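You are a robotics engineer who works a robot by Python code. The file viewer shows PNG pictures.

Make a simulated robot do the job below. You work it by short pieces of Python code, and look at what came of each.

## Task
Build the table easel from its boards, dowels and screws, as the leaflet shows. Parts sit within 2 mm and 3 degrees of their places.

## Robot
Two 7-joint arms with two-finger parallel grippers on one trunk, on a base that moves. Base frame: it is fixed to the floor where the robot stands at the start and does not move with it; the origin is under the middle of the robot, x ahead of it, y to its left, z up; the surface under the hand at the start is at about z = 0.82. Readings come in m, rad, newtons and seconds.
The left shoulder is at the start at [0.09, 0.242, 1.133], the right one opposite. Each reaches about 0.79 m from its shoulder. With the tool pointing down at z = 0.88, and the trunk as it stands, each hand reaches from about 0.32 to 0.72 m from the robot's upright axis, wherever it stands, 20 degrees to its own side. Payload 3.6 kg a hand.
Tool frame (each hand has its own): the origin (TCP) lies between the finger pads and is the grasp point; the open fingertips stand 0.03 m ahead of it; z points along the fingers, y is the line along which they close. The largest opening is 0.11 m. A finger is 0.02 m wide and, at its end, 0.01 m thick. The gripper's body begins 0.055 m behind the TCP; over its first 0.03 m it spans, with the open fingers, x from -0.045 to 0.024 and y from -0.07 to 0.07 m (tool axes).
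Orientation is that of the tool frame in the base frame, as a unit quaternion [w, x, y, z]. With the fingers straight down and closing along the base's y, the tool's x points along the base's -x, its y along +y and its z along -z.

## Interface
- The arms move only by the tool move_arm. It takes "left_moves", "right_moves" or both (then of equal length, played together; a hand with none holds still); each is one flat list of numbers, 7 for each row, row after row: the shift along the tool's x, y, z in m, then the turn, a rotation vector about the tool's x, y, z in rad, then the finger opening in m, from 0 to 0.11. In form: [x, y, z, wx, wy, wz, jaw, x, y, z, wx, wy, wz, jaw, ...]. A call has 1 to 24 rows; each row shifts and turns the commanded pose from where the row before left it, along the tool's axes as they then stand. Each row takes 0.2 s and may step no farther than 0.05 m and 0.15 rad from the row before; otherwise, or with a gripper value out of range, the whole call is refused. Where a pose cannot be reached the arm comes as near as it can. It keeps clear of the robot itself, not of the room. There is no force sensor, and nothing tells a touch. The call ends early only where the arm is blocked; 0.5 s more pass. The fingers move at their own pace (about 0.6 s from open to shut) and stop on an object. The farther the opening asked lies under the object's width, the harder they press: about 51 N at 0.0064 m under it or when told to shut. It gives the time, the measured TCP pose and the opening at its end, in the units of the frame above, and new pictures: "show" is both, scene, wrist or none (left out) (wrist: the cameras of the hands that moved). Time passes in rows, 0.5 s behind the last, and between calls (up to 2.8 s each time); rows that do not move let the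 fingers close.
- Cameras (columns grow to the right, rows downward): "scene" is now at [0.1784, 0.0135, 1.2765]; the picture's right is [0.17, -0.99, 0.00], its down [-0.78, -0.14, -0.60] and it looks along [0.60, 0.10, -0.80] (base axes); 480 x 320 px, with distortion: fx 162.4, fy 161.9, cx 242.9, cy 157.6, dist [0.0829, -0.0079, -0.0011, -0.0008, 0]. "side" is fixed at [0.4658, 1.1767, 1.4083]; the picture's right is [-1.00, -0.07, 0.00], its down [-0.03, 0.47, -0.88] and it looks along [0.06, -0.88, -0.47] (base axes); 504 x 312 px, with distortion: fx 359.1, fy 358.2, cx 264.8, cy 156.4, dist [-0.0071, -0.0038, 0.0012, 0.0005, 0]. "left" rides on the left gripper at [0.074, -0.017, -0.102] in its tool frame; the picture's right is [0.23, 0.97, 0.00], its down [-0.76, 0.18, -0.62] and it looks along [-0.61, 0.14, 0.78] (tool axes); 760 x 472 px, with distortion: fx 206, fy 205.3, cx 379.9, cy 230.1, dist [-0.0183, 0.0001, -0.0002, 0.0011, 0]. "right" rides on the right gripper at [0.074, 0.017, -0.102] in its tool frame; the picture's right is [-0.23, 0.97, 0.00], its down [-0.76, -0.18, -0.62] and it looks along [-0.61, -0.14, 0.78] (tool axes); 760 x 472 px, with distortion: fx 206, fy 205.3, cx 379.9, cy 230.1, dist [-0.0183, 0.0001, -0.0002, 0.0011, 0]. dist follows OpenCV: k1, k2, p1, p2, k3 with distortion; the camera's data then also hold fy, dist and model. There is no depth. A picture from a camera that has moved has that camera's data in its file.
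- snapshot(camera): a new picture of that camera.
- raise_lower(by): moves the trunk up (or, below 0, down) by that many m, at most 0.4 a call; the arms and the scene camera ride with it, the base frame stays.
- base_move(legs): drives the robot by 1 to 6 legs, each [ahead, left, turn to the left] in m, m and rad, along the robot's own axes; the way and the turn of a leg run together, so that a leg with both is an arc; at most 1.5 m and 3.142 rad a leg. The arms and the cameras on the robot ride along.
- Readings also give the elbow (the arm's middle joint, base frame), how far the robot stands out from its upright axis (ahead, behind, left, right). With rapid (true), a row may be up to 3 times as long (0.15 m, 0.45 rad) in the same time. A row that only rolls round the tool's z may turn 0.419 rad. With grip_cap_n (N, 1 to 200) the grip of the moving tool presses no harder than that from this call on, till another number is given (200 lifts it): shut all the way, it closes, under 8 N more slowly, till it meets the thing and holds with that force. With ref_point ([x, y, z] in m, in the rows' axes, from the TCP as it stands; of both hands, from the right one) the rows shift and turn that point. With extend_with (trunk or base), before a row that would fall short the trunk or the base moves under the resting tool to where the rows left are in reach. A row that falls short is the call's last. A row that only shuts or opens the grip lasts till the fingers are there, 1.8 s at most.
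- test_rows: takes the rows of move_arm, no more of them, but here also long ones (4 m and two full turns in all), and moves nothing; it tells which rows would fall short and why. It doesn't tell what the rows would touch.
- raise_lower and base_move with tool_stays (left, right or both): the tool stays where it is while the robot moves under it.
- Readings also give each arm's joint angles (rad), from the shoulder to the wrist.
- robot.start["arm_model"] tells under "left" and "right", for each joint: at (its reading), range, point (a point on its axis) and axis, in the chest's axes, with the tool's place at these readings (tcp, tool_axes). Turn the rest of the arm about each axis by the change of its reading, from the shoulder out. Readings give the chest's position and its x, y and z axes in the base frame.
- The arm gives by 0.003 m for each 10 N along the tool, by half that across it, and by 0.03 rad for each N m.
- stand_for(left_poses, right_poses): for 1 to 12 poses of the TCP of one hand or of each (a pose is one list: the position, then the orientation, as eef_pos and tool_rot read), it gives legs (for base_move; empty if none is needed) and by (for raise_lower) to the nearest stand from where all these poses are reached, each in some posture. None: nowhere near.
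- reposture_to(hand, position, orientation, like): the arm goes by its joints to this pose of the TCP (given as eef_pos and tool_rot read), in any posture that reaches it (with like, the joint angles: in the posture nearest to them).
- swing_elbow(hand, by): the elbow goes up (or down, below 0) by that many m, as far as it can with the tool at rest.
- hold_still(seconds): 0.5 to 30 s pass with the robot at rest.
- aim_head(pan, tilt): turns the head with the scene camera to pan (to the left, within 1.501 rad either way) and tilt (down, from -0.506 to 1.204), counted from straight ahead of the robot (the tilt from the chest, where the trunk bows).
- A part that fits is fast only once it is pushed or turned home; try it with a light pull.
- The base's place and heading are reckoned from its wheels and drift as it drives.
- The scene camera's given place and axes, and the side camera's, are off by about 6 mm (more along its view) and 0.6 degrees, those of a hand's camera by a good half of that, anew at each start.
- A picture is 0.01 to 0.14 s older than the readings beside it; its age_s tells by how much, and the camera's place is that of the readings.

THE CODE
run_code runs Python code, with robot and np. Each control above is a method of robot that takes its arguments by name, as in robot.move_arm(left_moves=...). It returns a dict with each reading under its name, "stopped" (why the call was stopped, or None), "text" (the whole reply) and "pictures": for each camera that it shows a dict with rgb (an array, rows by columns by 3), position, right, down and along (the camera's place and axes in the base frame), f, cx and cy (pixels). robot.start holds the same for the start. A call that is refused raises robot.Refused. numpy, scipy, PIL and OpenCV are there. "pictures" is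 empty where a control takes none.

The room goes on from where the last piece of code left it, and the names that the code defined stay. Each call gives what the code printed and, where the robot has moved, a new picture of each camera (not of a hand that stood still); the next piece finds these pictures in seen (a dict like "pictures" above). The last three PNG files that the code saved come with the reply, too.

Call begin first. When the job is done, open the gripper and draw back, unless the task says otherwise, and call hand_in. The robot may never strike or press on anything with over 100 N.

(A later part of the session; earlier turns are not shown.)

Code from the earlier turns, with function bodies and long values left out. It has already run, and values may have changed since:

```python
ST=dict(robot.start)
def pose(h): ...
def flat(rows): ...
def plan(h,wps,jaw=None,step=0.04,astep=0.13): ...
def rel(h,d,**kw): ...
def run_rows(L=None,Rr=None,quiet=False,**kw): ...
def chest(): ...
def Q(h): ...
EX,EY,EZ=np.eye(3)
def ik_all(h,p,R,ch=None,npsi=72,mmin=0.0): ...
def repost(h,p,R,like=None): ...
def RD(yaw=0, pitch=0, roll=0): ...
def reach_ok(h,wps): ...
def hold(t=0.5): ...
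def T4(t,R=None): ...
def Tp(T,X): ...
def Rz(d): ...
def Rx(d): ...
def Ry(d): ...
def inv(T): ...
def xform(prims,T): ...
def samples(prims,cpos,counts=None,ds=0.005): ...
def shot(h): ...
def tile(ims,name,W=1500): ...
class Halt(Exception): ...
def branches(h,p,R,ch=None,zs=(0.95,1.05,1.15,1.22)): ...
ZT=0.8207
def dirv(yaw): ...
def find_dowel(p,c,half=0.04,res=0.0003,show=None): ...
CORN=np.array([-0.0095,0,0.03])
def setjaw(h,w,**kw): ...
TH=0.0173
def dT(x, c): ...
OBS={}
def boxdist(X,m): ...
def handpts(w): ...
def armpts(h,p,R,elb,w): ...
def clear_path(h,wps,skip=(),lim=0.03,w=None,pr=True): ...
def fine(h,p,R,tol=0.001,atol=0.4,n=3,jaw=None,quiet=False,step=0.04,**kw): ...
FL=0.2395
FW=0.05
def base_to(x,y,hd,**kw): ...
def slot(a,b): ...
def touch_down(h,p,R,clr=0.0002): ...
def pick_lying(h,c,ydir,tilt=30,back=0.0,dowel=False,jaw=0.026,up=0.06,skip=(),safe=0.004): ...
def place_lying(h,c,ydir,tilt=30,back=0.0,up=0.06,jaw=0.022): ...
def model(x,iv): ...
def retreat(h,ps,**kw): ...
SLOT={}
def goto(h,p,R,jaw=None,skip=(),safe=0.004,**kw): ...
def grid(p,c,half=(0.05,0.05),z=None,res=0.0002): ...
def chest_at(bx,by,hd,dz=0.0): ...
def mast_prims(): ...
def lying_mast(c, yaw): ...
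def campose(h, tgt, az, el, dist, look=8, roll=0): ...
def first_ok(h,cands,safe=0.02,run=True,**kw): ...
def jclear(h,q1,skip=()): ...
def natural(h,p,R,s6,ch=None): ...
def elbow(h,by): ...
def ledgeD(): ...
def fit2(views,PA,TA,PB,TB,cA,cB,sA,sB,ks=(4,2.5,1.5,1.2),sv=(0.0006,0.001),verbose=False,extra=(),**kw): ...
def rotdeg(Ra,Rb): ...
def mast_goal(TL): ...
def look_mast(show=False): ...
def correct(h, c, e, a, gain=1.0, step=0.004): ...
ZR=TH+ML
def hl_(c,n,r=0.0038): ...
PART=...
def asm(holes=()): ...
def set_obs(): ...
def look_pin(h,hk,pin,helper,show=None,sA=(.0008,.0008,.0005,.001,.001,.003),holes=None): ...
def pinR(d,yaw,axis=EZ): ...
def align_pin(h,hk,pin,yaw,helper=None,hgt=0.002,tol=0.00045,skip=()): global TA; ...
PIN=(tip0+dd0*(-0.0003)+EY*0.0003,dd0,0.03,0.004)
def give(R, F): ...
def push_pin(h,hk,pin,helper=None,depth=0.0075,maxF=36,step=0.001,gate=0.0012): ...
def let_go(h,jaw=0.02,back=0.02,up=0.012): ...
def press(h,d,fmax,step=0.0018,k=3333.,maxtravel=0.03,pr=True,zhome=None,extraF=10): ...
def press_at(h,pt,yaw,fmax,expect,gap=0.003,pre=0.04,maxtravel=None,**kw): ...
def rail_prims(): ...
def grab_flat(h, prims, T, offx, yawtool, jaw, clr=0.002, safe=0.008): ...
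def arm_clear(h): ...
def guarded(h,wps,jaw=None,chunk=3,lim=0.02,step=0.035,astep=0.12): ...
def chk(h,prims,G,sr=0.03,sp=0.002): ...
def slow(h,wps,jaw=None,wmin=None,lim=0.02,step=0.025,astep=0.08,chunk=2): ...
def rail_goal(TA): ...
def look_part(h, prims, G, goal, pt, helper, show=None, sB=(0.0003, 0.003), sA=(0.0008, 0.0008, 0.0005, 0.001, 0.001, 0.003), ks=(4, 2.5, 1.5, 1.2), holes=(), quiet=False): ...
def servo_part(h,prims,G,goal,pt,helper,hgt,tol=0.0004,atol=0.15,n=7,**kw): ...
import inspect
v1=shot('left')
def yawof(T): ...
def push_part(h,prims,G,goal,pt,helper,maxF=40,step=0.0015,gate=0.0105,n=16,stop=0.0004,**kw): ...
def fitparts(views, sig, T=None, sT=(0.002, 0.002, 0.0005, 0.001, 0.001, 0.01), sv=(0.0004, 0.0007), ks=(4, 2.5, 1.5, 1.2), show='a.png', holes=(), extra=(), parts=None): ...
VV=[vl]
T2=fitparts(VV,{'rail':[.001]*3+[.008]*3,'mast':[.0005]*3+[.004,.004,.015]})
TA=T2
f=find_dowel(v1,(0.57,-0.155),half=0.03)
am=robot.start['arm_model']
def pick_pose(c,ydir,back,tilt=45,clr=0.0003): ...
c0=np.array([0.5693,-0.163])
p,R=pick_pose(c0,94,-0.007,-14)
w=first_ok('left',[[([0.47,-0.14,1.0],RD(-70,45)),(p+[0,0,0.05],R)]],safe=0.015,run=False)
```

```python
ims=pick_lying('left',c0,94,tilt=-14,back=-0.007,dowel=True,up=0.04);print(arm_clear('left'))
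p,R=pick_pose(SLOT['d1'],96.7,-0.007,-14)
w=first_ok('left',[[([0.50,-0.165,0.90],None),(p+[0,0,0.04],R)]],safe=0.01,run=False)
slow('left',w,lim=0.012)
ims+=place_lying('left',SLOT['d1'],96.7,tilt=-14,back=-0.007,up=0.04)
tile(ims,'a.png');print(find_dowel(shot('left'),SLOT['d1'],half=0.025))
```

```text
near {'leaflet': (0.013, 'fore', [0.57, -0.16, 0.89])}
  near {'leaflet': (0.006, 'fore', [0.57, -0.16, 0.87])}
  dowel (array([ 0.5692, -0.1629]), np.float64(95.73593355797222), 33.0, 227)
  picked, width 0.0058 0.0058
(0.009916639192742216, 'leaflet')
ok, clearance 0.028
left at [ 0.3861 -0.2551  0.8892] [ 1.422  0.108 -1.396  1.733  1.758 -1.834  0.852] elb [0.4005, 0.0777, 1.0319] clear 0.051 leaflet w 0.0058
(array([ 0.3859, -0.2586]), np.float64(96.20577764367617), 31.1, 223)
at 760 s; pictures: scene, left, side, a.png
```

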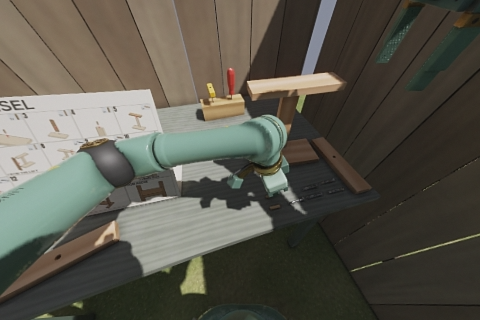

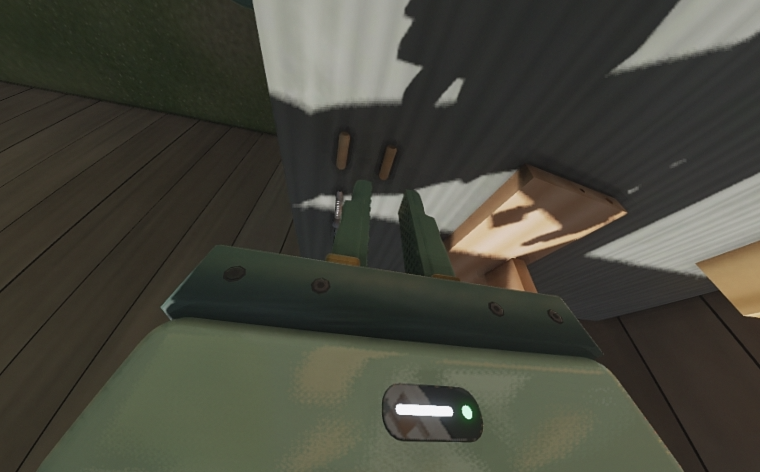

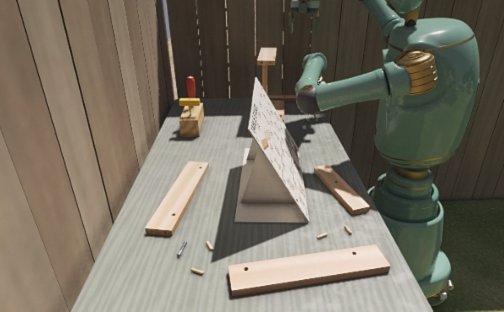

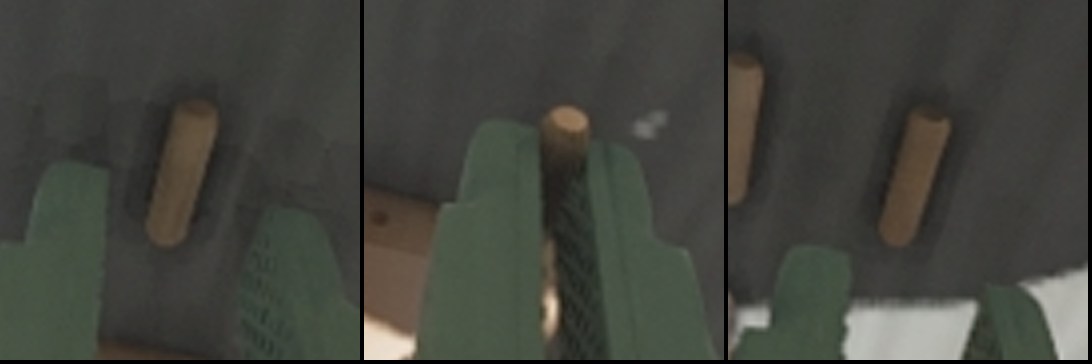

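```python
rel('left',[-0.02,0.1,0.04],quiet=True)
MC=np.array([0,0.0316,0.1224]);mc=Tp(TA,MC);print(mc,Q('right'),Q('left'))
for h in('right','left'):
  for camup in(0,1):
    Rg=RD(1.2,90) if not camup else RD(181.2,-90)
    for nm,p,R in(('grab',mc,Rg),('end',np.array([0.585,-0.27,0.945]),Rx(90)@Rg)):
        print(h,'camup',camup,nm);branches(h,p,R)
```

```text
[ 0.5779 -0.3385  0.9518] [ 2.651  0.723 -2.101  1.569 -1.655  2.079  1.662] [ 1.494  0.426 -1.361  2.147  1.911 -1.887  0.984]
right camup 0 grab
  s6 1 mg 0.60 [ 1.42  0.7  -1.73  1.86  2.26  1.26 -1.61] elb [ 0.23 -0.57  1.04]
  s6 1 mg 0.55 [ 0.91  0.63 -1.07  1.86  2.32  0.98 -1.97] elb [ 0.18 -0.55  0.94]
  s6 1 mg 0.34 [ 0.58  0.35 -0.58  1.86  2.52  0.73 -2.47] elb [ 0.14 -0.47  0.87]
  s6 1 mg 0.25 [ 1.86  0.52 -2.32  1.86  2.3   1.51 -1.28] elb [ 0.28 -0.54  1.14]
  s6 -1 mg 0.65 [ 1.52  0.68 -1.86  1.86 -0.15 -1.31  2.34] elb [ 0.24 -0.57  1.06]
  s6 -1 mg 0.65 [ 1.    0.66 -1.19  1.86 -0.29 -1.04  1.81] elb [ 0.19 -0.56  0.96]
  s6 -1 mg 0.65 [ 0.63  0.42 -0.66  1.86 -0.27 -0.77  1.19] elb [ 0.15 -0.49  0.88]
  s6 -1 mg 0.46 [ 0.44  0.06 -0.28  1.86  0.01 -0.61  0.4 ] elb [ 0.13 -0.38  0.84]
right camup 0 end
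  s6 1 mg 0.69 [ 0.99  0.45 -1.22  1.77  2.17  1.17 -0.41] elb [ 0.22 -0.5   0.93]
  s6 1 mg 0.65 [ 1.42  0.48 -1.77  1.77  2.21  1.46 -0.12] elb [ 0.27 -0.52  1.03]
  s6 1 mg 0.63 [ 0.65  0.23 -0.75  1.77  2.23  0.85 -0.74] elb [ 0.17 -0.43  0.86]
  s6 1 mg 0.31 [ 0.44 -0.1  -0.38  1.77  2.5   0.57 -1.28] elb [ 0.13 -0.33  0.84]
  s6 -1 mg 0.68 [ 1.51  0.46 -1.88  1.77 -0.03 -1.51 -2.32] elb [ 0.28 -0.51  1.05]
  s6 -1 mg 0.47 [ 0.53  0.08 -0.55  1.77 -0.45 -0.7   2.53] elb [ 0.15 -0.38  0.85]
  s6 -1 mg 0.21 [ 1.86  0.26 -2.36  1.77  0.27 -1.7  -1.84] elb [ 0.32 -0.46  1.14]
  s6 -1 mg 0.19 [ 1.07  0.48 -1.32  1.77 -0.29 -1.23 -2.81] elb [ 0.23 -0.51  0.95]
right camup 1 grab
  s6 1 mg 0.60 [ 1.42  0.7  -1.73  1.86  2.26  1.26  1.54] elb [ 0.23 -0.57  1.04]
  s6 1 mg 0.55 [ 0.91  0.63 -1.07  1.86  2.32  0.98  1.17] elb [ 0.18 -0.55  0.94]
  s6 1 mg 0.34 [ 0.58  0.35 -0.58  1.86  2.52  0.73  0.67] elb [ 0.14 -0.47  0.87]
  s6 1 mg 0.25 [ 1.86  0.52 -2.32  1.86  2.3   1.51  1.87] elb [ 0.28 -0.54  1.14]
  s6 -1 mg 0.65 [ 1.52  0.68 -1.86  1.86 -0.15 -1.31 -0.8 ] elb [ 0.24 -0.57  1.06]
  s6 -1 mg 0.65 [ 1.    0.66 -1.19  1.86 -0.29 -1.04 -1.33] elb [ 0.19 -0.56  0.96]
  s6 -1 mg 0.65 [ 0.63  0.42 -0.66  1.86 -0.27 -0.77 -1.95] elb [ 0.15 -0.49  0.88]
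  s6 -1 mg 0.26 [ 0.44  0.06 -0.28  1.86  0.01 -0.61 -2.74] elb [ 0.13 -0.38  0.84]
right camup 1 end
  s6 1 mg 0.61 [ 0.62  0.21 -0.71  1.77  2.25  0.82  2.36] elb [ 0.16 -0.42  0.86]
  s6 1 mg 0.30 [ 0.95  0.44 -1.17  1.77  2.17  1.14  2.7 ] elb [ 0.21 -0.5   0.93]
  s6 1 mg 0.27 [ 0.42 -0.13 -0.35  1.77  2.55  0.55  1.79] elb [ 0.13 -0.32  0.84]
  s6 1 mg 0.16 [ 1.89  0.23 -2.4   1.77  2.4   1.71 -2.84] elb [ 0.32 -0.46  1.15]
  s6 -1 mg 0.74 [ 1.47  0.47 -1.82  1.77 -0.06 -1.48  0.77] elb [ 0.28 -0.52  1.04]
  s6 -1 mg 0.74 [ 1.03  0.46 -1.27  1.77 -0.31 -1.2   0.28] elb [ 0.22 -0.5   0.94]
  s6 -1 mg 0.66 [ 0.67  0.26 -0.79  1.77 -0.46 -0.89 -0.24] elb [ 0.17 -0.44  0.87]
  s6 -1 mg 0.34 [ 0.45 -0.06 -0.41  1.77 -0.38 -0.59 -0.9 ] elb [ 0.13 -0.34  0.84]
left camup 0 grab
  s6 1 none
  s6 -1 none
left camup 0 end
  s6 1 mg 0.29 [ 1.27 -0.12 -1.57  1.23  2.03  1.87  2.66] elb [0.36 0.01 0.99]
  s6 1 mg 0.23 [ 0.98 -0.17 -1.18  1.23  1.76  1.6   2.54] elb [0.31 0.01 0.93]
  s6 1 mg 0.11 [ 1.55 -0.17 -1.97  1.23  2.4   2.    2.89] elb [ 0.38 -0.01  1.06]
  s6 1 mg 0.07 [ 0.74 -0.33 -0.8   1.23  1.52  1.25  2.51] elb [ 0.25 -0.02  0.9 ]
  s6 -1 mg 0.29 [ 1.27 -0.12 -1.57  1.23  0.08 -1.87  0.71] elb [0.36 0.01 0.99]
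  s6 -1 mg 0.23 [ 0.98 -0.17 -1.18  1.23 -0.43 -1.6   0.35] elb [0.31 0.01 0.93]
  s6 -1 mg 0.23 [ 1.55 -0.17 -1.97  1.23  0.58 -2.    1.07] elb [ 0.38 -0.01  1.06]
  s6 -1 mg 0.07 [ 0.74 -0.33 -0.8   1.23 -0.92 -1.25  0.07] elb [ 0.25 -0.02  0.9 ]
left camup 1 grab
  s6 1 none
  s6 -1 none
left camup 1 end
  s6 1 mg 0.29 [ 1.27 -0.12 -1.57  1.23  2.03  1.87 -0.48] elb [0.36 0.01 0.99]
  s6 1 mg 0.23 [ 0.98 -0.17 -1.18  1.23  1.76  1.6  -0.6 ] elb [0.31 0.01 0.93]
  s6 1 mg 0.23 [ 1.55 -0.17 -1.97  1.23  2.4   2.   -0.25] elb [ 0.38 -0.01  1.06]
  s6 1 mg 0.07 [ 0.74 -0.33 -0.8   1.23  1.52  1.25 -0.63] elb [ 0.25 -0.02  0.9 ]
  s6 -1 mg 0.29 [ 1.27 -0.12 -1.57  1.23  0.08 -1.87 -2.44] elb [0.36 0.01 0.99]
  s6 -1 mg 0.23 [ 1.55 -0.17 -1.97  1.23  0.58 -2.   -2.07] elb [ 0.38 -0.01  1.06]
  s6 -1 mg 0.21 [ 0.98 -0.17 -1.18  1.23 -0.43 -1.6  -2.79] elb [0.31 0.01 0.93]
  s6 -1 mg 0.07 [ 1.8  -0.33 -2.35  1.23  0.98 -1.94 -1.8 ] elb [ 0.37 -0.05  1.12]
at 761 s; pictures: scene, left, side
```

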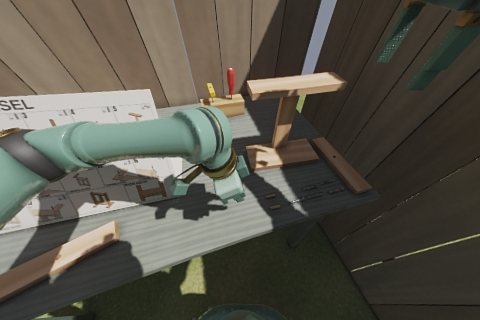

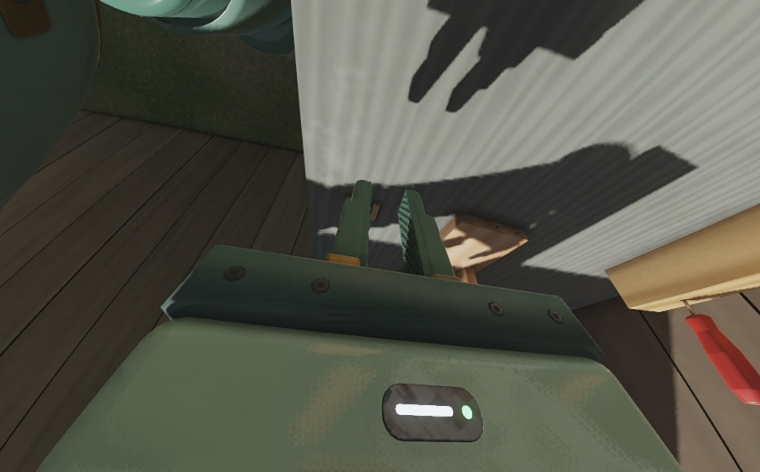

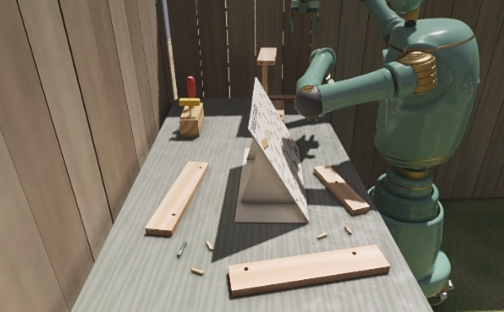

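```python
def armok(h,p,R,ch,s6,skip=('asm',),w=0.06,npsi=48):
    # best (margin, clearance) on the branch, natural-ish elbow
    best=None
    for x in ik_all(h,p,R,ch,npsi=npsi):
        if x[1][5]*s6<=0: continue
        W=p-0.19*R[:,2];S=ch[0]+ch[1]@np.array([0.0194,0.2417*(1 if h=='left' else -1),0]);t=np.linspace(0,1,6)[:,None]
        X=np.vstack([x[2]+t*(W-x[2]),S+t*(x[2]-S)]);c=min(np.min([boxdist(X,m) for m in bs if m[0]=='box'])-0.058 for k,bs in OBS.items() if k not in skip)
        sc=min(x[0],0.5)+min(c,0.05)*8
        if best is None or sc>best[0]: best=(round(sc,2),round(x[0],2),round(c,3),x[1].round(1),x[2].round(2))
    return best
Rg=RD(1.2,90)
for bx,by,hd in[(-0.024,-0.103,-25),(-0.024,-0.103,-35),(0.0,-0.17,-10),(0.0,-0.17,-20),(-0.03,-0.17,-25),(0.03,-0.17,-20),(0.0,-0.17,-30)]:
    ch=chest_at(bx,by,hd);print(bx,by,hd)
    for p,R in((mc,Rg),(np.array([0.585,-0.27,1.01]),Rx(45)@Rg),(np.array([0.585,-0.27,0.945]),Rx(90)@Rg)): print('   ',armok('left',p,R,ch,-1))
print({k:v for k,v in ST.items() if 'stand' in k or 'out' in k})
```

```text
-0.024 -0.103 -25
    (0.84, 0.44, np.float64(0.064), array([ 1.3,  0. , -1.5,  1.3,  0.3, -2.2,  2.4]), array([ 0.4 , -0.06,  0.99]))
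    (0.82, 0.42, np.float64(0.085), array([ 1.9,  0.2, -2.1,  1.7,  1.2, -2.4,  2.3]), array([ 0.46, -0.03,  1.15]))
    (0.85, 0.45, np.float64(0.051), array([ 1.6,  0.2, -2. ,  1.6,  0.9, -2.4,  1.4]), array([ 0.45, -0.02,  1.08]))
-0.024 -0.103 -35
    (np.float64(0.83), 0.61, np.float64(0.041), array([ 1. ,  0.2, -1.1,  1.5, -0.1, -2.1,  2.1]), array([ 0.4 , -0.05,  0.92]))
    (0.6, 0.2, np.float64(0.12), array([ 2.1,  0.3, -2.4,  1.9,  1.5, -2.6,  2.6]), array([ 0.47, -0.07,  1.2 ]))
    (0.61, 0.21, np.float64(0.062), array([ 1.8,  0.3, -2.3,  1.8,  1.3, -2.6,  1.9]), array([ 0.48, -0.07,  1.13]))
0.0 -0.17 -10
    (0.7, 0.3, np.float64(0.073), array([ 1.3, -0.1, -1.6,  1.4,  0.2, -2.1,  2.3]), array([ 0.39, -0.06,  0.99]))
    (0.9, 0.51, np.float64(0.058), array([ 1.6,  0.1, -1.8,  1.7,  0.7, -2.3,  1.9]), array([0.44, 0.  , 1.08]))
    (np.float64(0.87), 0.49, np.float64(0.046), array([ 1.5,  0.1, -1.9,  1.6,  0.5, -2.2,  1.1]), array([0.43, 0.  , 1.04]))
0.0 -0.17 -20
    (np.float64(0.87), 0.5, np.float64(0.046), array([ 1.1,  0.1, -1.3,  1.6, -0. , -2.1,  2.2]), array([ 0.4 , -0.05,  0.94]))
    (0.73, 0.33, np.float64(0.102), array([ 2. ,  0.2, -2.2,  1.9,  1.3, -2.5,  2.5]), array([ 0.47, -0.05,  1.18]))
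    (0.7, 0.3, np.float64(0.059), array([ 1.7,  0.2, -2.2,  1.8,  1.1, -2.6,  1.7]), array([ 0.47, -0.05,  1.11]))
-0.03 -0.17 -25
    (0.9, 0.61, np.float64(0.053), array([ 1. ,  0.2, -1.2,  1.6, -0.1, -2. ,  2.1]), array([ 0.38, -0.05,  0.93]))
    (0.74, 0.34, np.float64(0.077), array([ 1.9,  0.4, -2.1,  1.9,  1.1, -2.5,  2.3]), array([ 0.47, -0.03,  1.15]))
    (0.78, 0.38, np.float64(0.06), array([ 1.7,  0.4, -2.1,  1.8,  0.9, -2.5,  1.6]), array([ 0.46, -0.04,  1.1 ]))
0.03 -0.17 -20
    (np.float64(0.75), 0.5, np.float64(0.031), array([ 1.1,  0.1, -1.4,  1.6,  0.2, -2.3,  2.4]), array([ 0.44, -0.06,  0.95]))
    (0.59, 0.19, np.float64(0.128), array([ 2.1, -0. , -2.4,  2. ,  1.6, -2.6,  2.8]), array([ 0.47, -0.1 ,  1.22]))
    (0.54, 0.14, np.float64(0.062), array([ 1.9,  0. , -2.4,  1.9,  1.5, -2.7,  2. ]), array([ 0.49, -0.09,  1.14]))
0.0 -0.17 -30
    (np.float64(0.72), 0.6, np.float64(0.028), array([ 1. ,  0.3, -1.2,  1.8,  0. , -2.3,  2.2]), array([ 0.43, -0.06,  0.93]))
    (0.49, 0.09, np.float64(0.128), array([ 2.1,  0.2, -2.5,  2.1,  1.6, -2.6,  2.9]), array([ 0.48, -0.11,  1.23]))
    (np.float64(0.52), 0.54, np.float64(0.002), array([ 0.7,  0.4, -1. ,  2. , -0.3, -2. ,  0.4]), array([0.39, 0.01, 0.89]))
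{'stands out': [0.559, 0.293, 0.407, 0.507], "right joints allow a turn about the tool's z of": [1.396, -4.538], 'left hand out of reach, approached as far as the arm can': 'row 11 (row 11: joint 4 at its end (1 is at the shoulder); short by 0.019 m and 0.035 rad)', "left joints allow a turn about the tool's z of": [4.363, -2.094], 'right hand out of reach, approached as far as the arm can': 'row 5 (row 5: joint 5 at its end (1 is at the shoulder); short by 0.009 m and 0.052 rad)'}
at 761 s; pictures: none, as the robot has not moved
```

```python
ch=chest()
def both(nm,p,R,h='right',ch=ch):
    print(nm);
    for s in(1,-1): print('    ',s,armok(h,np.array(p,float),R,ch,s))
both('pick d2',*pick_pose(SLOT['d2'],96.7,0.0085,45))
both('pick s1',*pick_pose(SLOT['s1'],96.7,0.0085,45))
for yw in(0,45,90,135): both('insert rail end %d'%yw,np.array([0.6,-0.39,1.095])-RD(yw,45)@PIN[0]+[0,0,-0.03],RD(yw,45))
for yw in(0,45,90): both('insert ledge end %d'%yw,np.array([0.6,-0.15,1.095])-RD(yw,45)@PIN[0]+[0,0,-0.03],RD(yw,45))
both('now',*pose('right'))
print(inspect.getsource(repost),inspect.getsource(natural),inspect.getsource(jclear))
```

```text
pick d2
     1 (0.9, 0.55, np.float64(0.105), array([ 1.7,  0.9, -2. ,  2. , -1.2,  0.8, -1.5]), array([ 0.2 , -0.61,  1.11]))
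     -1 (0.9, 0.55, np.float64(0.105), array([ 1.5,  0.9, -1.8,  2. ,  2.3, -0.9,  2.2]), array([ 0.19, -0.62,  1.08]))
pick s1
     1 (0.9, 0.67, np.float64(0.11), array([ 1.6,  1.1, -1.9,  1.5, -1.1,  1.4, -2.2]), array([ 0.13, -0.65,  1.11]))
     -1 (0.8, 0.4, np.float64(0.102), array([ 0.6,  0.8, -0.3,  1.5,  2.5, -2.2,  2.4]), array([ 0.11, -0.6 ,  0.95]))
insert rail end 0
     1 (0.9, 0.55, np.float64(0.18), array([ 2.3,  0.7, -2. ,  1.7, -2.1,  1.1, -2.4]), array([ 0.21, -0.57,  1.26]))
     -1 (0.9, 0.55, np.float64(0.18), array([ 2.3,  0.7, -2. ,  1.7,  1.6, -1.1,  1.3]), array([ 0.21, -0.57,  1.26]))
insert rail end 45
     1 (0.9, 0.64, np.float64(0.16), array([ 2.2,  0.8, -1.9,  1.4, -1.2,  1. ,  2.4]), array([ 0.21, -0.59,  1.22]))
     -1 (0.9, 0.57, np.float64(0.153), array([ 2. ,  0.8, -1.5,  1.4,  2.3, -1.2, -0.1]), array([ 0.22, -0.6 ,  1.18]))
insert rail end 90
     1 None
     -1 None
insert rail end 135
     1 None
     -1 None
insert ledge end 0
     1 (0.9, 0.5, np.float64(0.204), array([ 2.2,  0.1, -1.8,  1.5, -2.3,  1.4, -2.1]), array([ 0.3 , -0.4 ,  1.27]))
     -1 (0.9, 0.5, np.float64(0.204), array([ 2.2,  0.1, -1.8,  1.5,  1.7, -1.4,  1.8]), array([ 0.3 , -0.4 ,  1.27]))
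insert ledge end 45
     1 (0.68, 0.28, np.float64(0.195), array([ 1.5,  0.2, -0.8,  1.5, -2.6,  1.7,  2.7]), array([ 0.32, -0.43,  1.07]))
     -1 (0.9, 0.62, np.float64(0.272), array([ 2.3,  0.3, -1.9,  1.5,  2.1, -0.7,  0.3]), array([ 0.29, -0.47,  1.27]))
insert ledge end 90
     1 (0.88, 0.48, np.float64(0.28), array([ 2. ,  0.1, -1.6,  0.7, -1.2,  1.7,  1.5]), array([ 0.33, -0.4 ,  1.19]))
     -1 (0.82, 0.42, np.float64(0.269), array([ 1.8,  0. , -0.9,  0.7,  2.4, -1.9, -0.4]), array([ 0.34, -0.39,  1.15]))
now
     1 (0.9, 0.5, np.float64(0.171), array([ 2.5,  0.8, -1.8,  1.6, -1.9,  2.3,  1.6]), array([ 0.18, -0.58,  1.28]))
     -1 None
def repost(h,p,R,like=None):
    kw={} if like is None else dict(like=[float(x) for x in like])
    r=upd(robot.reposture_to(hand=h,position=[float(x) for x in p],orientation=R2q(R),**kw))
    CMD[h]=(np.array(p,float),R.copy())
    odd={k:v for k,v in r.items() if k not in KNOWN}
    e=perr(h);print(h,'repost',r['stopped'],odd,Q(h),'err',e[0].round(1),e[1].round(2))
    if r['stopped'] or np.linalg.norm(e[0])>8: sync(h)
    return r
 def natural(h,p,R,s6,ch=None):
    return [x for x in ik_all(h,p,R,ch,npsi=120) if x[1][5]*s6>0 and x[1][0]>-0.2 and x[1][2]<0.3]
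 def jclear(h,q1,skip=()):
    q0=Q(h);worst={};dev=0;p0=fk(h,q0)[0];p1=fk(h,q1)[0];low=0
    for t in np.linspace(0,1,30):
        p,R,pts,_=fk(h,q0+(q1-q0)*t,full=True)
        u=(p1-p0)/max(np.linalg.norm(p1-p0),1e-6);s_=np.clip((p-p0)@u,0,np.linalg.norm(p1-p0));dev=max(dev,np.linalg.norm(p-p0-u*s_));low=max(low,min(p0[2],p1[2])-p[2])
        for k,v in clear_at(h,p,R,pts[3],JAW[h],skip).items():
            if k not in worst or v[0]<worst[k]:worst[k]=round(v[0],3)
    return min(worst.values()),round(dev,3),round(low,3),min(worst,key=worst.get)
at 761 s; pictures: none, as the robot has not moved
```

```python
goto('right',[0.33,-0.44,1.2],RD(75,0),safe=0.02)
print(pose('left')[0])
r=base_to(0.0,-0.17,-14);print(ST['robot x, y, heading'],pose('left')[0],pose('right')[0])
vl=shot('left');vr=shot('right')
T2=fitparts([vl,vr],{},sT=(.005,.005,.0005,.001,.001,.015),ks=(8,5,3,1.5,1.2))
```

```text
right at [ 0.3302 -0.4439  1.1981] w 0.0999 err mm [ 0.2 -3.9 -1.9] deg [ 0.03 -0.41  0.46]
[ 0.3639 -0.1504  0.9312]
base [0.0036, -0.1682, -0.245] None {}
[0.0036, -0.1682, -0.245] [ 0.3858 -0.2497  0.9306] [ 0.3293 -0.5392  1.1989]
 fit: pts [(131, 158), (203, 260)] med px 0.08
  frame [ 0.4 -2.2  0. ] [-0.01 -0.01  0.1 ] sd [0.4 0.4 0.4]
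at 764 s; pictures: scene, right, left, side, a.png
```

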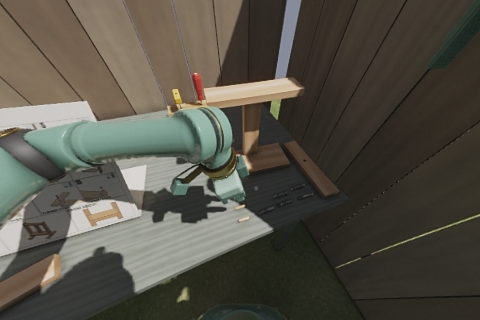

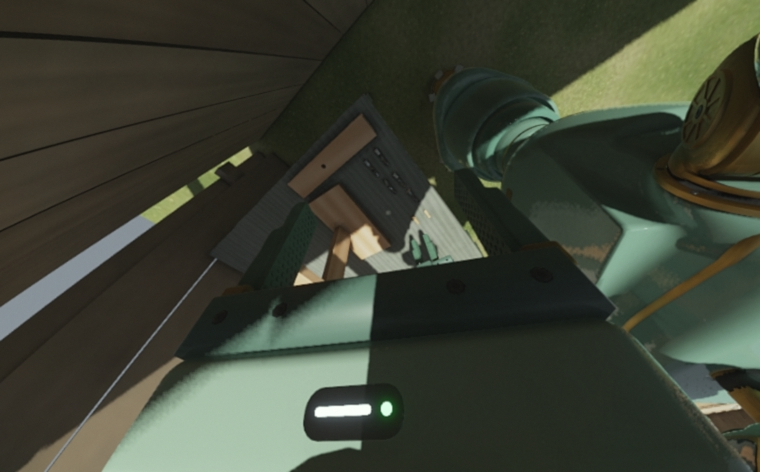

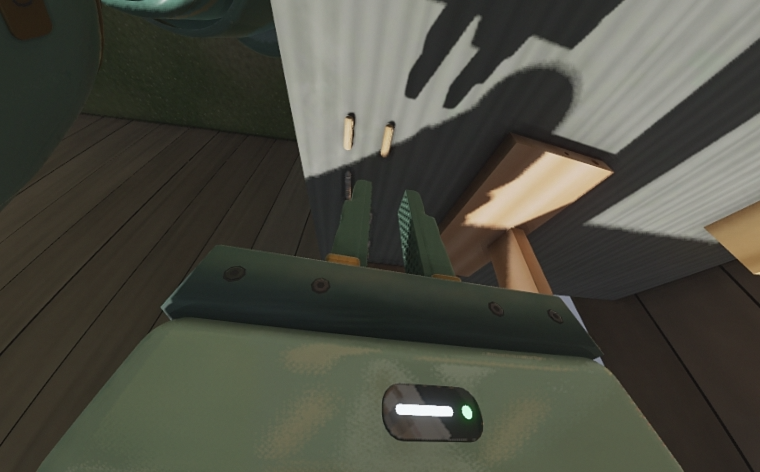

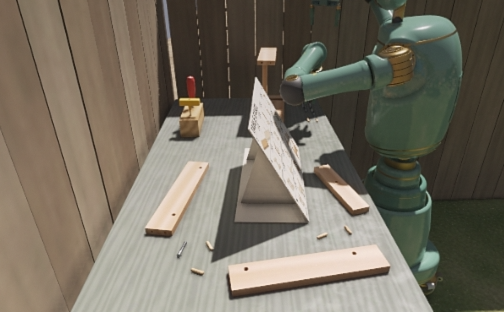

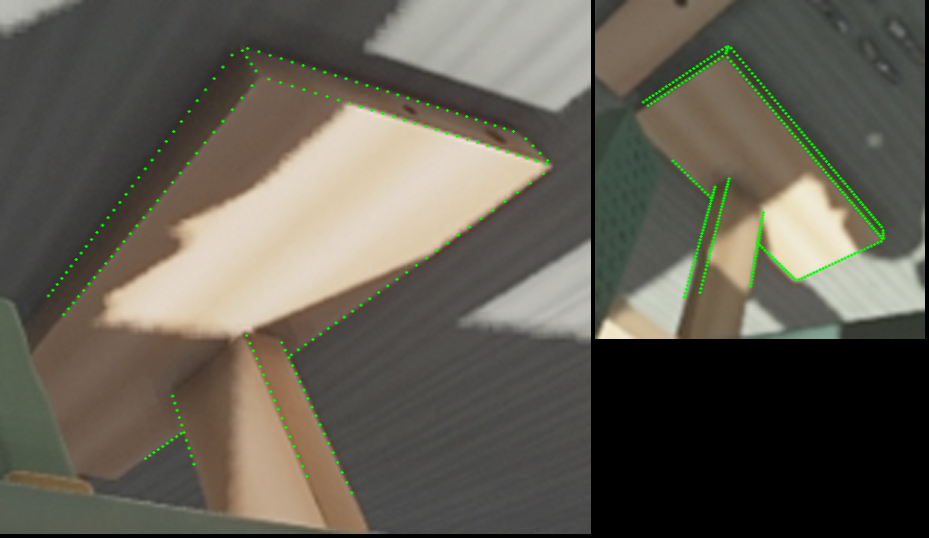

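```python
TA=T2;set_obs()
def mastgrip(z=0.135,camdown=True,deep=0.008,yaw=0.8):
    x=-EZ if camdown else EZ;R=Rz(yaw)@np.column_stack([x,np.cross(EY,x),EY]);return T4(np.array([0,0.0316-deep,z]),R)
def corners(prims):
    return np.array([Tp(m[1],np.array(m[2])/2*[a,b,c]) for m in prims if m[0]=='box' for a in(-1,1) for b in(-1,1) for c in(-1,1)])
def roll_poses(T0,ang,xy,yaw_end=0,clr=0.012,n=None,piv=None):
    # frame poses: rolled by ang about its own Y (kept level), pivot point over xy, lowest corner clr above the table
    piv=MC if piv is None else piv;n=n or max(2,int(abs(ang)/7.5));C=corners(asm());out=[]
    for t in np.linspace(0,1,n+1):
        R=Rz(yaw_end*t)@T0[:3,:3]@Ry(ang*t);z=ZT+clr-((C-piv)@R.T)[:,2].min();P=np.array([xy[0],xy[1],z]);out.append(T4(P-R@piv,R))
    return out
GM=mastgrip();Tg=TA@GM;pg,Rg=Tg[:3,3],Tg[:3,:3];print(pg,Rg)
Ts=roll_poses(TA,90,(0.585,-0.265),yaw_end=-8)
appr=[([0.43,-0.29,0.96],RD(-35,55)),(pg-Rg[:,2]*0.07,Rg),(pg,Rg)]
rollw=[((T@GM)[:3,3],(T@GM)[:3,:3]) for T in Ts]
print(Ts[-1]);print(clear_path('left',appr,w=0.08))
rows=plan('left',appr+rollw[::2],step=0.1,astep=0.3);print(len(rows),robot.test_rows(left_moves=flat(rows))['text'][:600])
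```

```text
[ 0.5703 -0.3409  0.9645] [[-0.0005 -0.0376  0.9993]
 [-0.0005  0.9993  0.0376]
 [-1.     -0.0005 -0.0005]]
[[-0.0006  0.9933 -0.1157  0.5678]
 [-0.0004 -0.1157 -0.9933 -0.1398]
 [-1.     -0.0005  0.0005  0.9553]
 [ 0.      0.      0.      1.    ]]
  near {'leaflet': (0.006, 'fore', [0.41, -0.27, 0.95]), 'asm': (0.015, 'hand', [0.57, -0.34, 0.96])}
0.006
15 every row is in reach
at 764 s; pictures: scene, side
```

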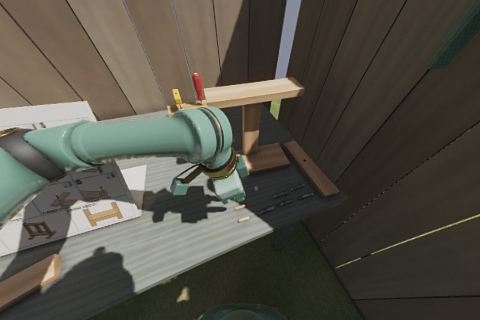

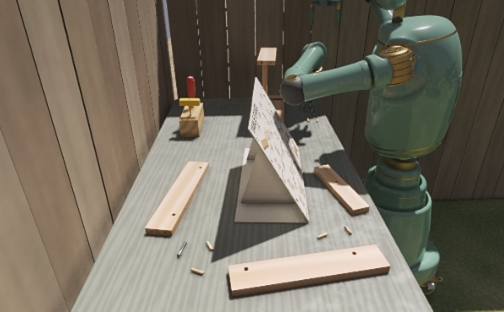

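```python
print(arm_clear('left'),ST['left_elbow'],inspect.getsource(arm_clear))
slow('left',appr[:2],jaw=0.08,lim=0.012)
vl=shot('left');vr=shot('right')
T2=fitparts([vl,vr],{},sT=(.002,.002,.0005,.001,.001,.005))
```

```text
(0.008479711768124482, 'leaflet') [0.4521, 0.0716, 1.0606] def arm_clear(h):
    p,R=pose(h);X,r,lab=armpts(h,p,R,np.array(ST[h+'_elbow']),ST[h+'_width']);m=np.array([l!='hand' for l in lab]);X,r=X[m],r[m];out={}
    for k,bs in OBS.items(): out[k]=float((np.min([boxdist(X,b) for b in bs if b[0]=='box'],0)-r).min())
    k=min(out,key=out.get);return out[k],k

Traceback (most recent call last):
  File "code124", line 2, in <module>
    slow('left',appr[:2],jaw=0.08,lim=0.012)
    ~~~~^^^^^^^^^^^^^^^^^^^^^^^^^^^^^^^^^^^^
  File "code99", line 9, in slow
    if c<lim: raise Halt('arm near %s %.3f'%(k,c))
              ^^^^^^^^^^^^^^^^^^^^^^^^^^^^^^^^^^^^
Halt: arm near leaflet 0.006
at 765 s; pictures: scene, left, side
```

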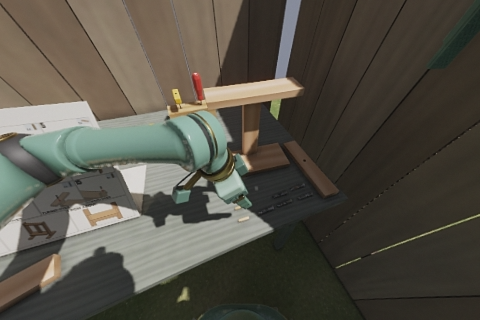

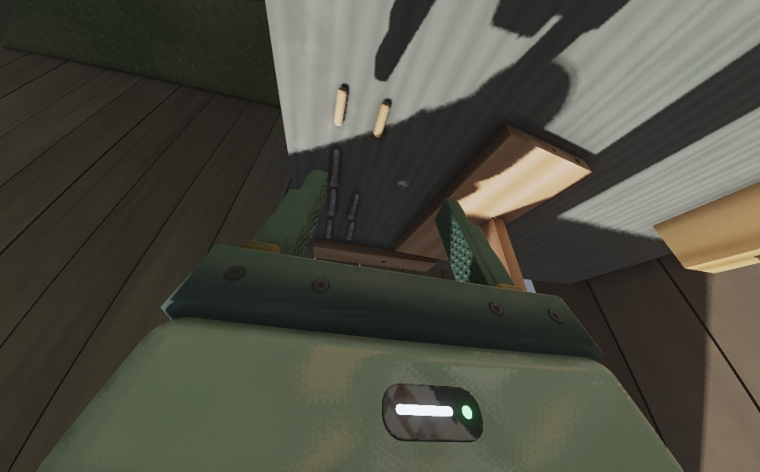

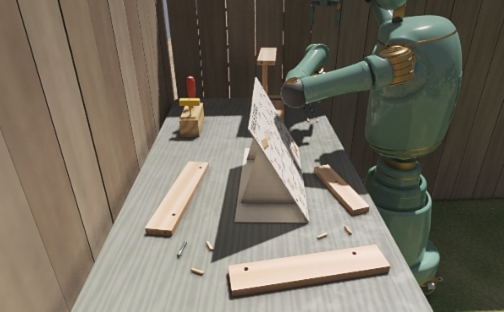

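```python
print(ST['left_elbow'],OBS['leaflet'])
slow('left',[([0.39,-0.37,0.96],None)],jaw=0.08,lim=0.004)
slow('left',[([0.44,-0.37,0.97],RD(-35,55))],jaw=0.08,lim=0.012)
slow('left',appr[1:2],jaw=0.08,lim=0.012)
vl=shot('left');vr=shot('right')
T2=fitparts([vl,vr],{},sT=(.002,.002,.0005,.001,.001,.005))
```

```text
[0.4495, 0.0808, 1.0529] [('box', array([[ 0.0599,  0.4991, -0.8645,  0.4905],
       [-0.9982,  0.0283, -0.0529,  0.2311],
       [-0.0019,  0.8661,  0.4999,  0.9593],
       [ 0.    ,  0.    ,  0.    ,  1.    ]]), (0.428, 0.306, 0.006)), ('box', array([[ 0.9984, -0.0572, -0.    ,  0.5118],
       [ 0.0572,  0.9984, -0.    ,  0.2383],
       [ 0.    ,  0.    ,  1.    ,  0.8706],
       [ 0.    ,  0.    ,  0.    ,  1.    ]]), (0.15, 0.29, 0.1)), ('box', array([[ 0.9984, -0.0572, -0.    ,  0.5318],
       [ 0.0572,  0.9984, -0.    ,  0.2384],
       [ 0.    ,  0.    ,  1.    ,  0.9706],
       [ 0.    ,  0.    ,  0.    ,  1.    ]]), (0.06, 0.29, 0.12))]
left at [ 0.3881 -0.3705  0.9607] [ 1.567  0.08  -1.363  1.82   1.801 -1.854  1.093] elb [0.4455, -0.0346, 1.0797] clear 0.060 leaflet w 0.0798
left at [ 0.4406 -0.3719  0.9694] [ 1.407  0.11  -1.463  2.033  0.976 -2.009  2.025] elb [0.4367, -0.0218, 1.0223] clear 0.035 leaflet w 0.0798
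left at [ 0.5012 -0.3462  0.9638] [ 1.134 -0.077 -1.529  1.611  0.309 -2.494  2.44 ] elb [0.3786, -0.069, 0.9507] clear 0.070 table w 0.0798
 fit: pts [(115, 125), (133, 169)] med px 0.13
  frame [-0.5 -0.3 -0.1] [ 0.02 -0.02 -0.01] sd [0.4 0.3 0.3]
at 778 s; pictures: scene, left, side, a.png
```

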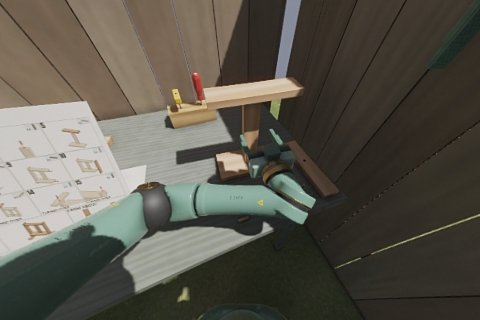

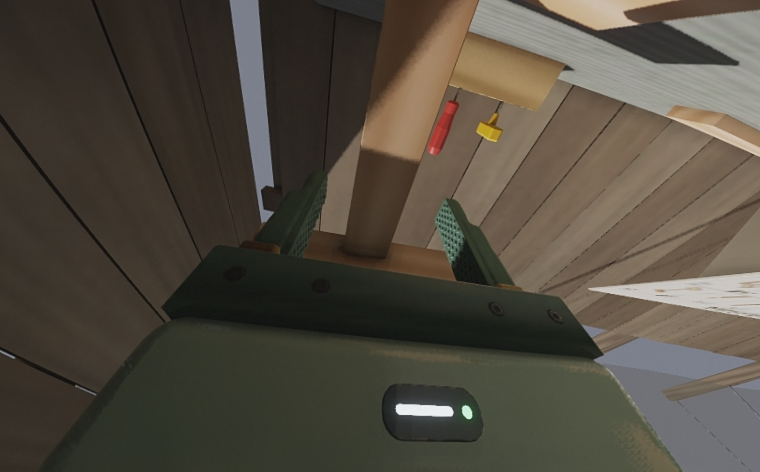

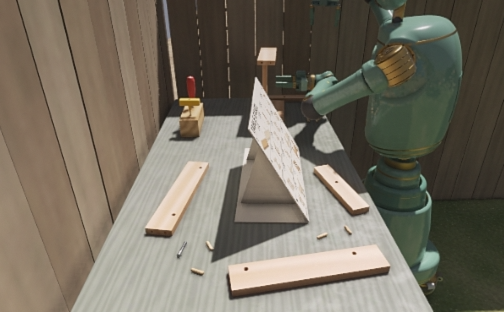

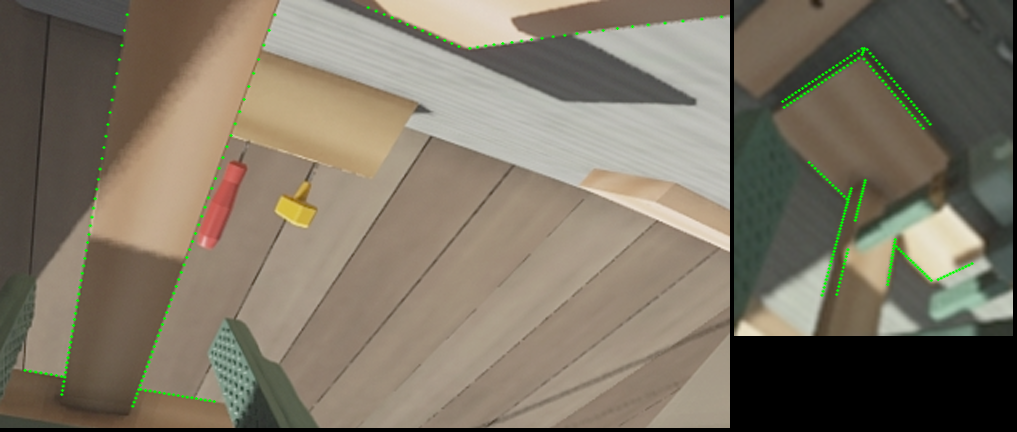

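```python
TA=T2;Tg=TA@GM;pg,Rg=Tg[:3,3],Tg[:3,:3]
fine('left',pg,Rg,skip=('asm',),step=0.015,safe=-1);setjaw('left',0.056);setjaw('left',0.0);print(ST['left_width'])
vl=shot('left');vr=shot('right');T2=fitparts([vl,vr],{},sT=(.002,.002,.0005,.001,.001,.02),show=None);GH=inv(T4(*vl['T']))@T2
rel('left',[0,0,0.013],step=0.004,check=False);hold(1.5)
def held(h,G,helper=None,sig={},show='a.png'):
    v=[shot(h)]+([shot(helper)] if helper else []);T=T4(*v[0]['T'])@G
    T2=fitparts(v,sig,T=T,sT=(.002,.002,.002,.015,.015,.015),show=show);held.G=inv(T4(*v[0]['T']))@T2
    print('  w',ST[h+'_width'],'lowest mm',((Tp(T2,corners(asm()))[:,2].min()-ZT)*1000).round(1));return T2
T2=held('left',GH,'right',{'ledge':[.001]*3+[.01]*3})
```

```text
left fine err [-0.6  0.   0.4] 0.24 deg iters 2
0.0497
 fit: pts [(35, 40), (63, 85)] med px 0.09
  frame [ 1.3  0.3 -0. ] [-0.01 -0.01 -0.17] sd [0.4 0.3 0.3]
left at [ 0.5714 -0.3414  0.9783] w 0.0497 err mm [ 1.5 -0.2  0.9] deg [ 0.09 -0.01  0.37]
 fit: pts [(32, 38), (65, 82)] med px 0.08
  frame [ 0.1  0.  -0.2] [-0.09 -0.    0.23] sd [0.5 0.4 1.2]
   ledge [-0.1  -0.84 -0.06] [0.19 0.14 0.22] sd [0.67 0.7  0.92] [0.47 0.37 0.46]
  w 0.0497 lowest mm 11.9
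at 785 s; pictures: scene, left, side, a.png
```

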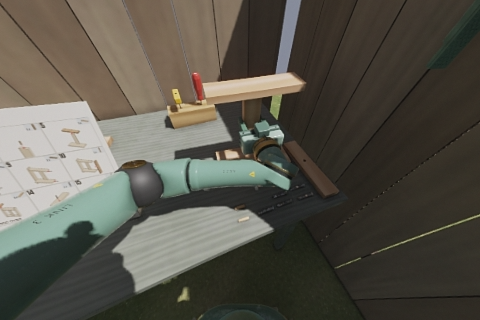

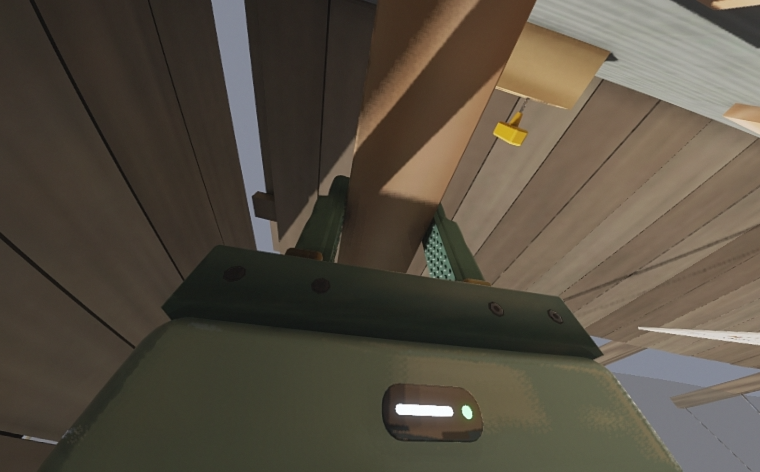

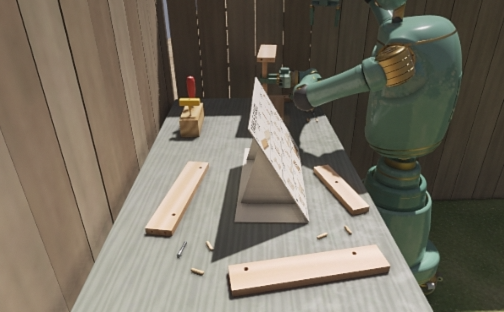

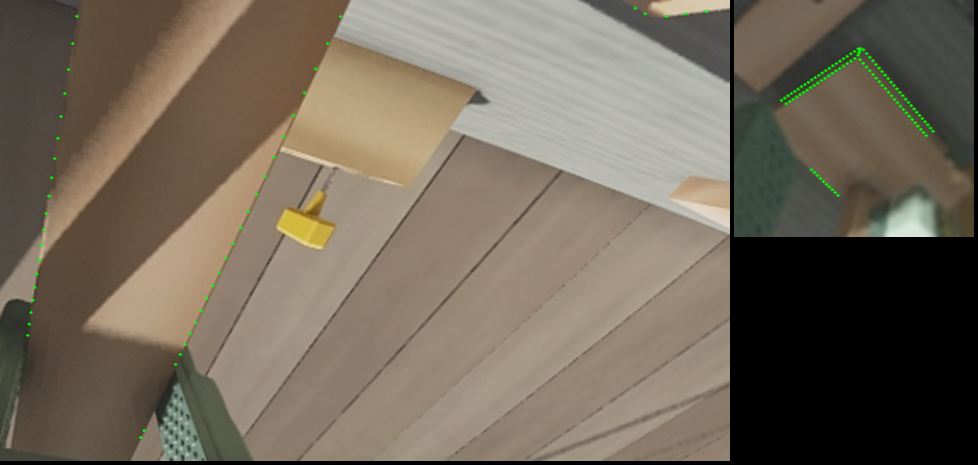

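```python
def edgepts(prims,ds=0.02): return samples([m for m in prims if m[0]=='box'],np.zeros(3),ds=ds)[0]
def asm_clear(T,other=None,skip=('asm','table')):
    X=Tp(T,edgepts(asm()));o={k:float(np.min([boxdist(X,m) for m in bs if m[0]=='box'])) for k,bs in OBS.items() if k not in skip}
    if other:
        P,r,_=armpts(other,*pose(other),np.array(ST[other+'_elbow']),ST[other+'_width']);o[other]=float((np.min([boxdist(P,m) for m in xform(asm(),T) if m[0]=='box'],0)-r).min())
    k=min(o,key=o.get);return round(o[k],3),k
def carry(h,G,Ts,lim=0.008,chunk=2,step=0.02,astep=0.07):
    global TA
    other='left' if h=='right' else 'right'
    print('  part clearance',min(asm_clear(T,other) for T in Ts))
    if min(asm_clear(T,other) for T in Ts)[0]<0.01: raise Halt('part too near')
    wps=[((T@inv(G))[:3,3],(T@inv(G))[:3,:3]) for T in Ts]
    ok,t=reach_ok(h,wps[::max(1,len(wps)//8)]+wps[-1:])
    if not ok: raise Halt(t)
    rows=plan(h,wps,None,step,astep);w0=ST[h+'_width'];worst=(1,'')
    for i in range(0,len(rows),chunk):
        r=run_rows(L=rows[i:i+chunk],quiet=True) if h=='left' else run_rows(Rr=rows[i:i+chunk],quiet=True)
        TA=T4(*pose(h))@G;set_obs();c=arm_clear(h);worst=min(worst,c)
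        if r['bad']: raise Halt('ended early')
        if abs(ST[h+'_width']-w0)>0.002: raise Halt('width changed')
        if c[0]<lim: raise Halt('arm near %s at row %d'%(c,i))
    print(h,'at',pose(h)[0],Q(h),'elb',ST[h+'_elbow'],'worst',worst,'w',ST[h+'_width'])
OBS['foot1']=[('box',T4([0.475,-0.518,ZT+TH/2],Rz(6.7)),(FL,FW,TH))]
Ts=roll_poses(TA,90,(0.585,-0.265),yaw_end=-8)
carry('left',GH,Ts[:7])
T2=held('left',GH,'right',{'ledge':[.001]*3+[.01]*3,'rail':[.001]*3+[.01]*3})
```

```text
part clearance (0.092, 'foot1')
left at [ 0.576  -0.2729  1.0216] [ 1.517  0.236 -1.686  1.861  0.63  -2.389  1.785] elb [0.452, 0.0104, 1.0536] worst (0.02013094765682269, 'leaflet') w 0.0497
 fit: pts [(37, 38), (43, 58)] med px 0.05
  frame [-1.1  0.1 -0.3] [ 0.03 -0.12  0.08] sd [0.5 0.8 0.9]
   ledge [ 0.82 -0.37  0.19] [0.02 0.01 0.19] sd [0.59 0.72 0.9 ] [0.53 0.46 0.42]
   rail [-0.19 -0.29 -0.25] [ 0.04  0.14 -0.19] sd [0.75 0.92 0.95] [0.56 0.55 0.52]
  w 0.0497 lowest mm 11.7
at 791 s; pictures: scene, left, side, a.png
```

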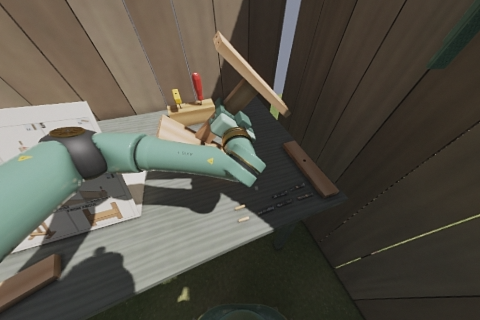

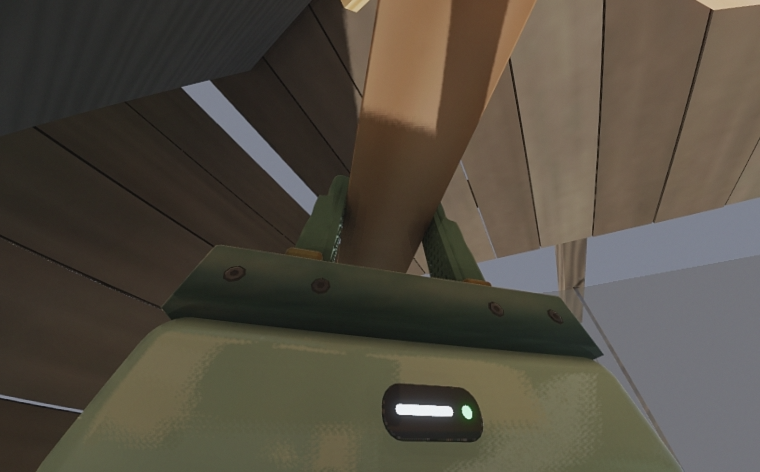

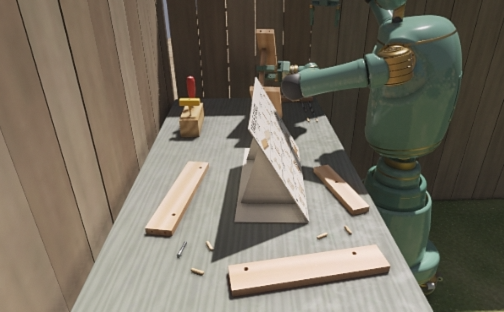

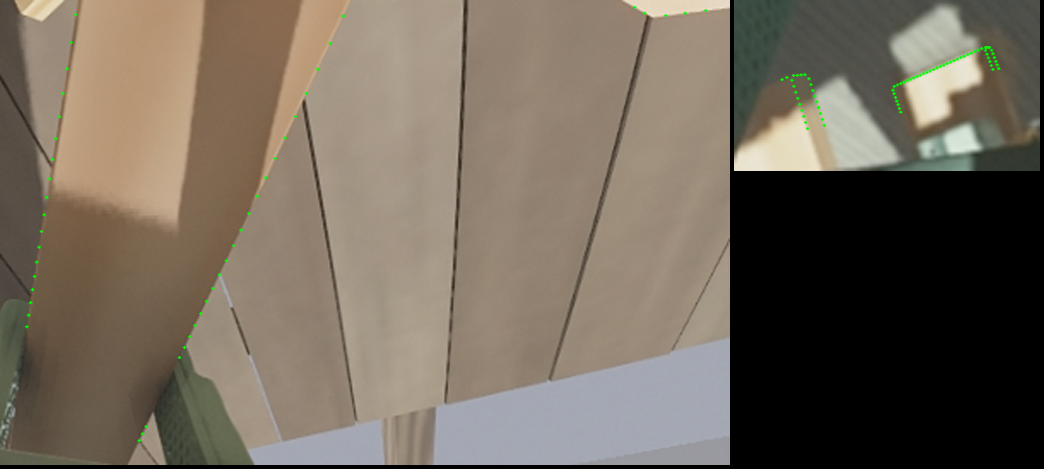

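```python
Ts2=[T4([-0.005,-0.032,0])@T for T in Ts[6:]]
carry('left',GH,Ts2)
T2=held('left',GH,'right',{'ledge':[.001]*3+[.01]*3,'rail':[.001]*3+[.01]*3})
```

```text
part clearance (0.047, 'foot1')
left at [ 0.5699 -0.3085  0.9543] [ 1.662  0.066 -2.051  1.703  0.757 -2.29   1.311] elb [0.4475, -0.0395, 1.0841] worst (0.0291665641392391, 'asm') w 0.0497
 fit: pts [(33, 38), (113, 115)] med px 0.08
  frame [-1.4  0.2  0. ] [-0.11 -0.31 -0.15] sd [0.4 1.2 0.4]
   ledge [0. 0. 0.] [0. 0. 0.] sd [1. 1. 1.] [0.57 0.57 0.57]
   rail [ 0.02 -0.25 -0.02] [-0.23 -0.02  0.05] sd [0.96 0.8  0.92] [0.51 0.42 0.47]
  w 0.0497 lowest mm 12.0
at 797 s; pictures: scene, left, side, a.png
```

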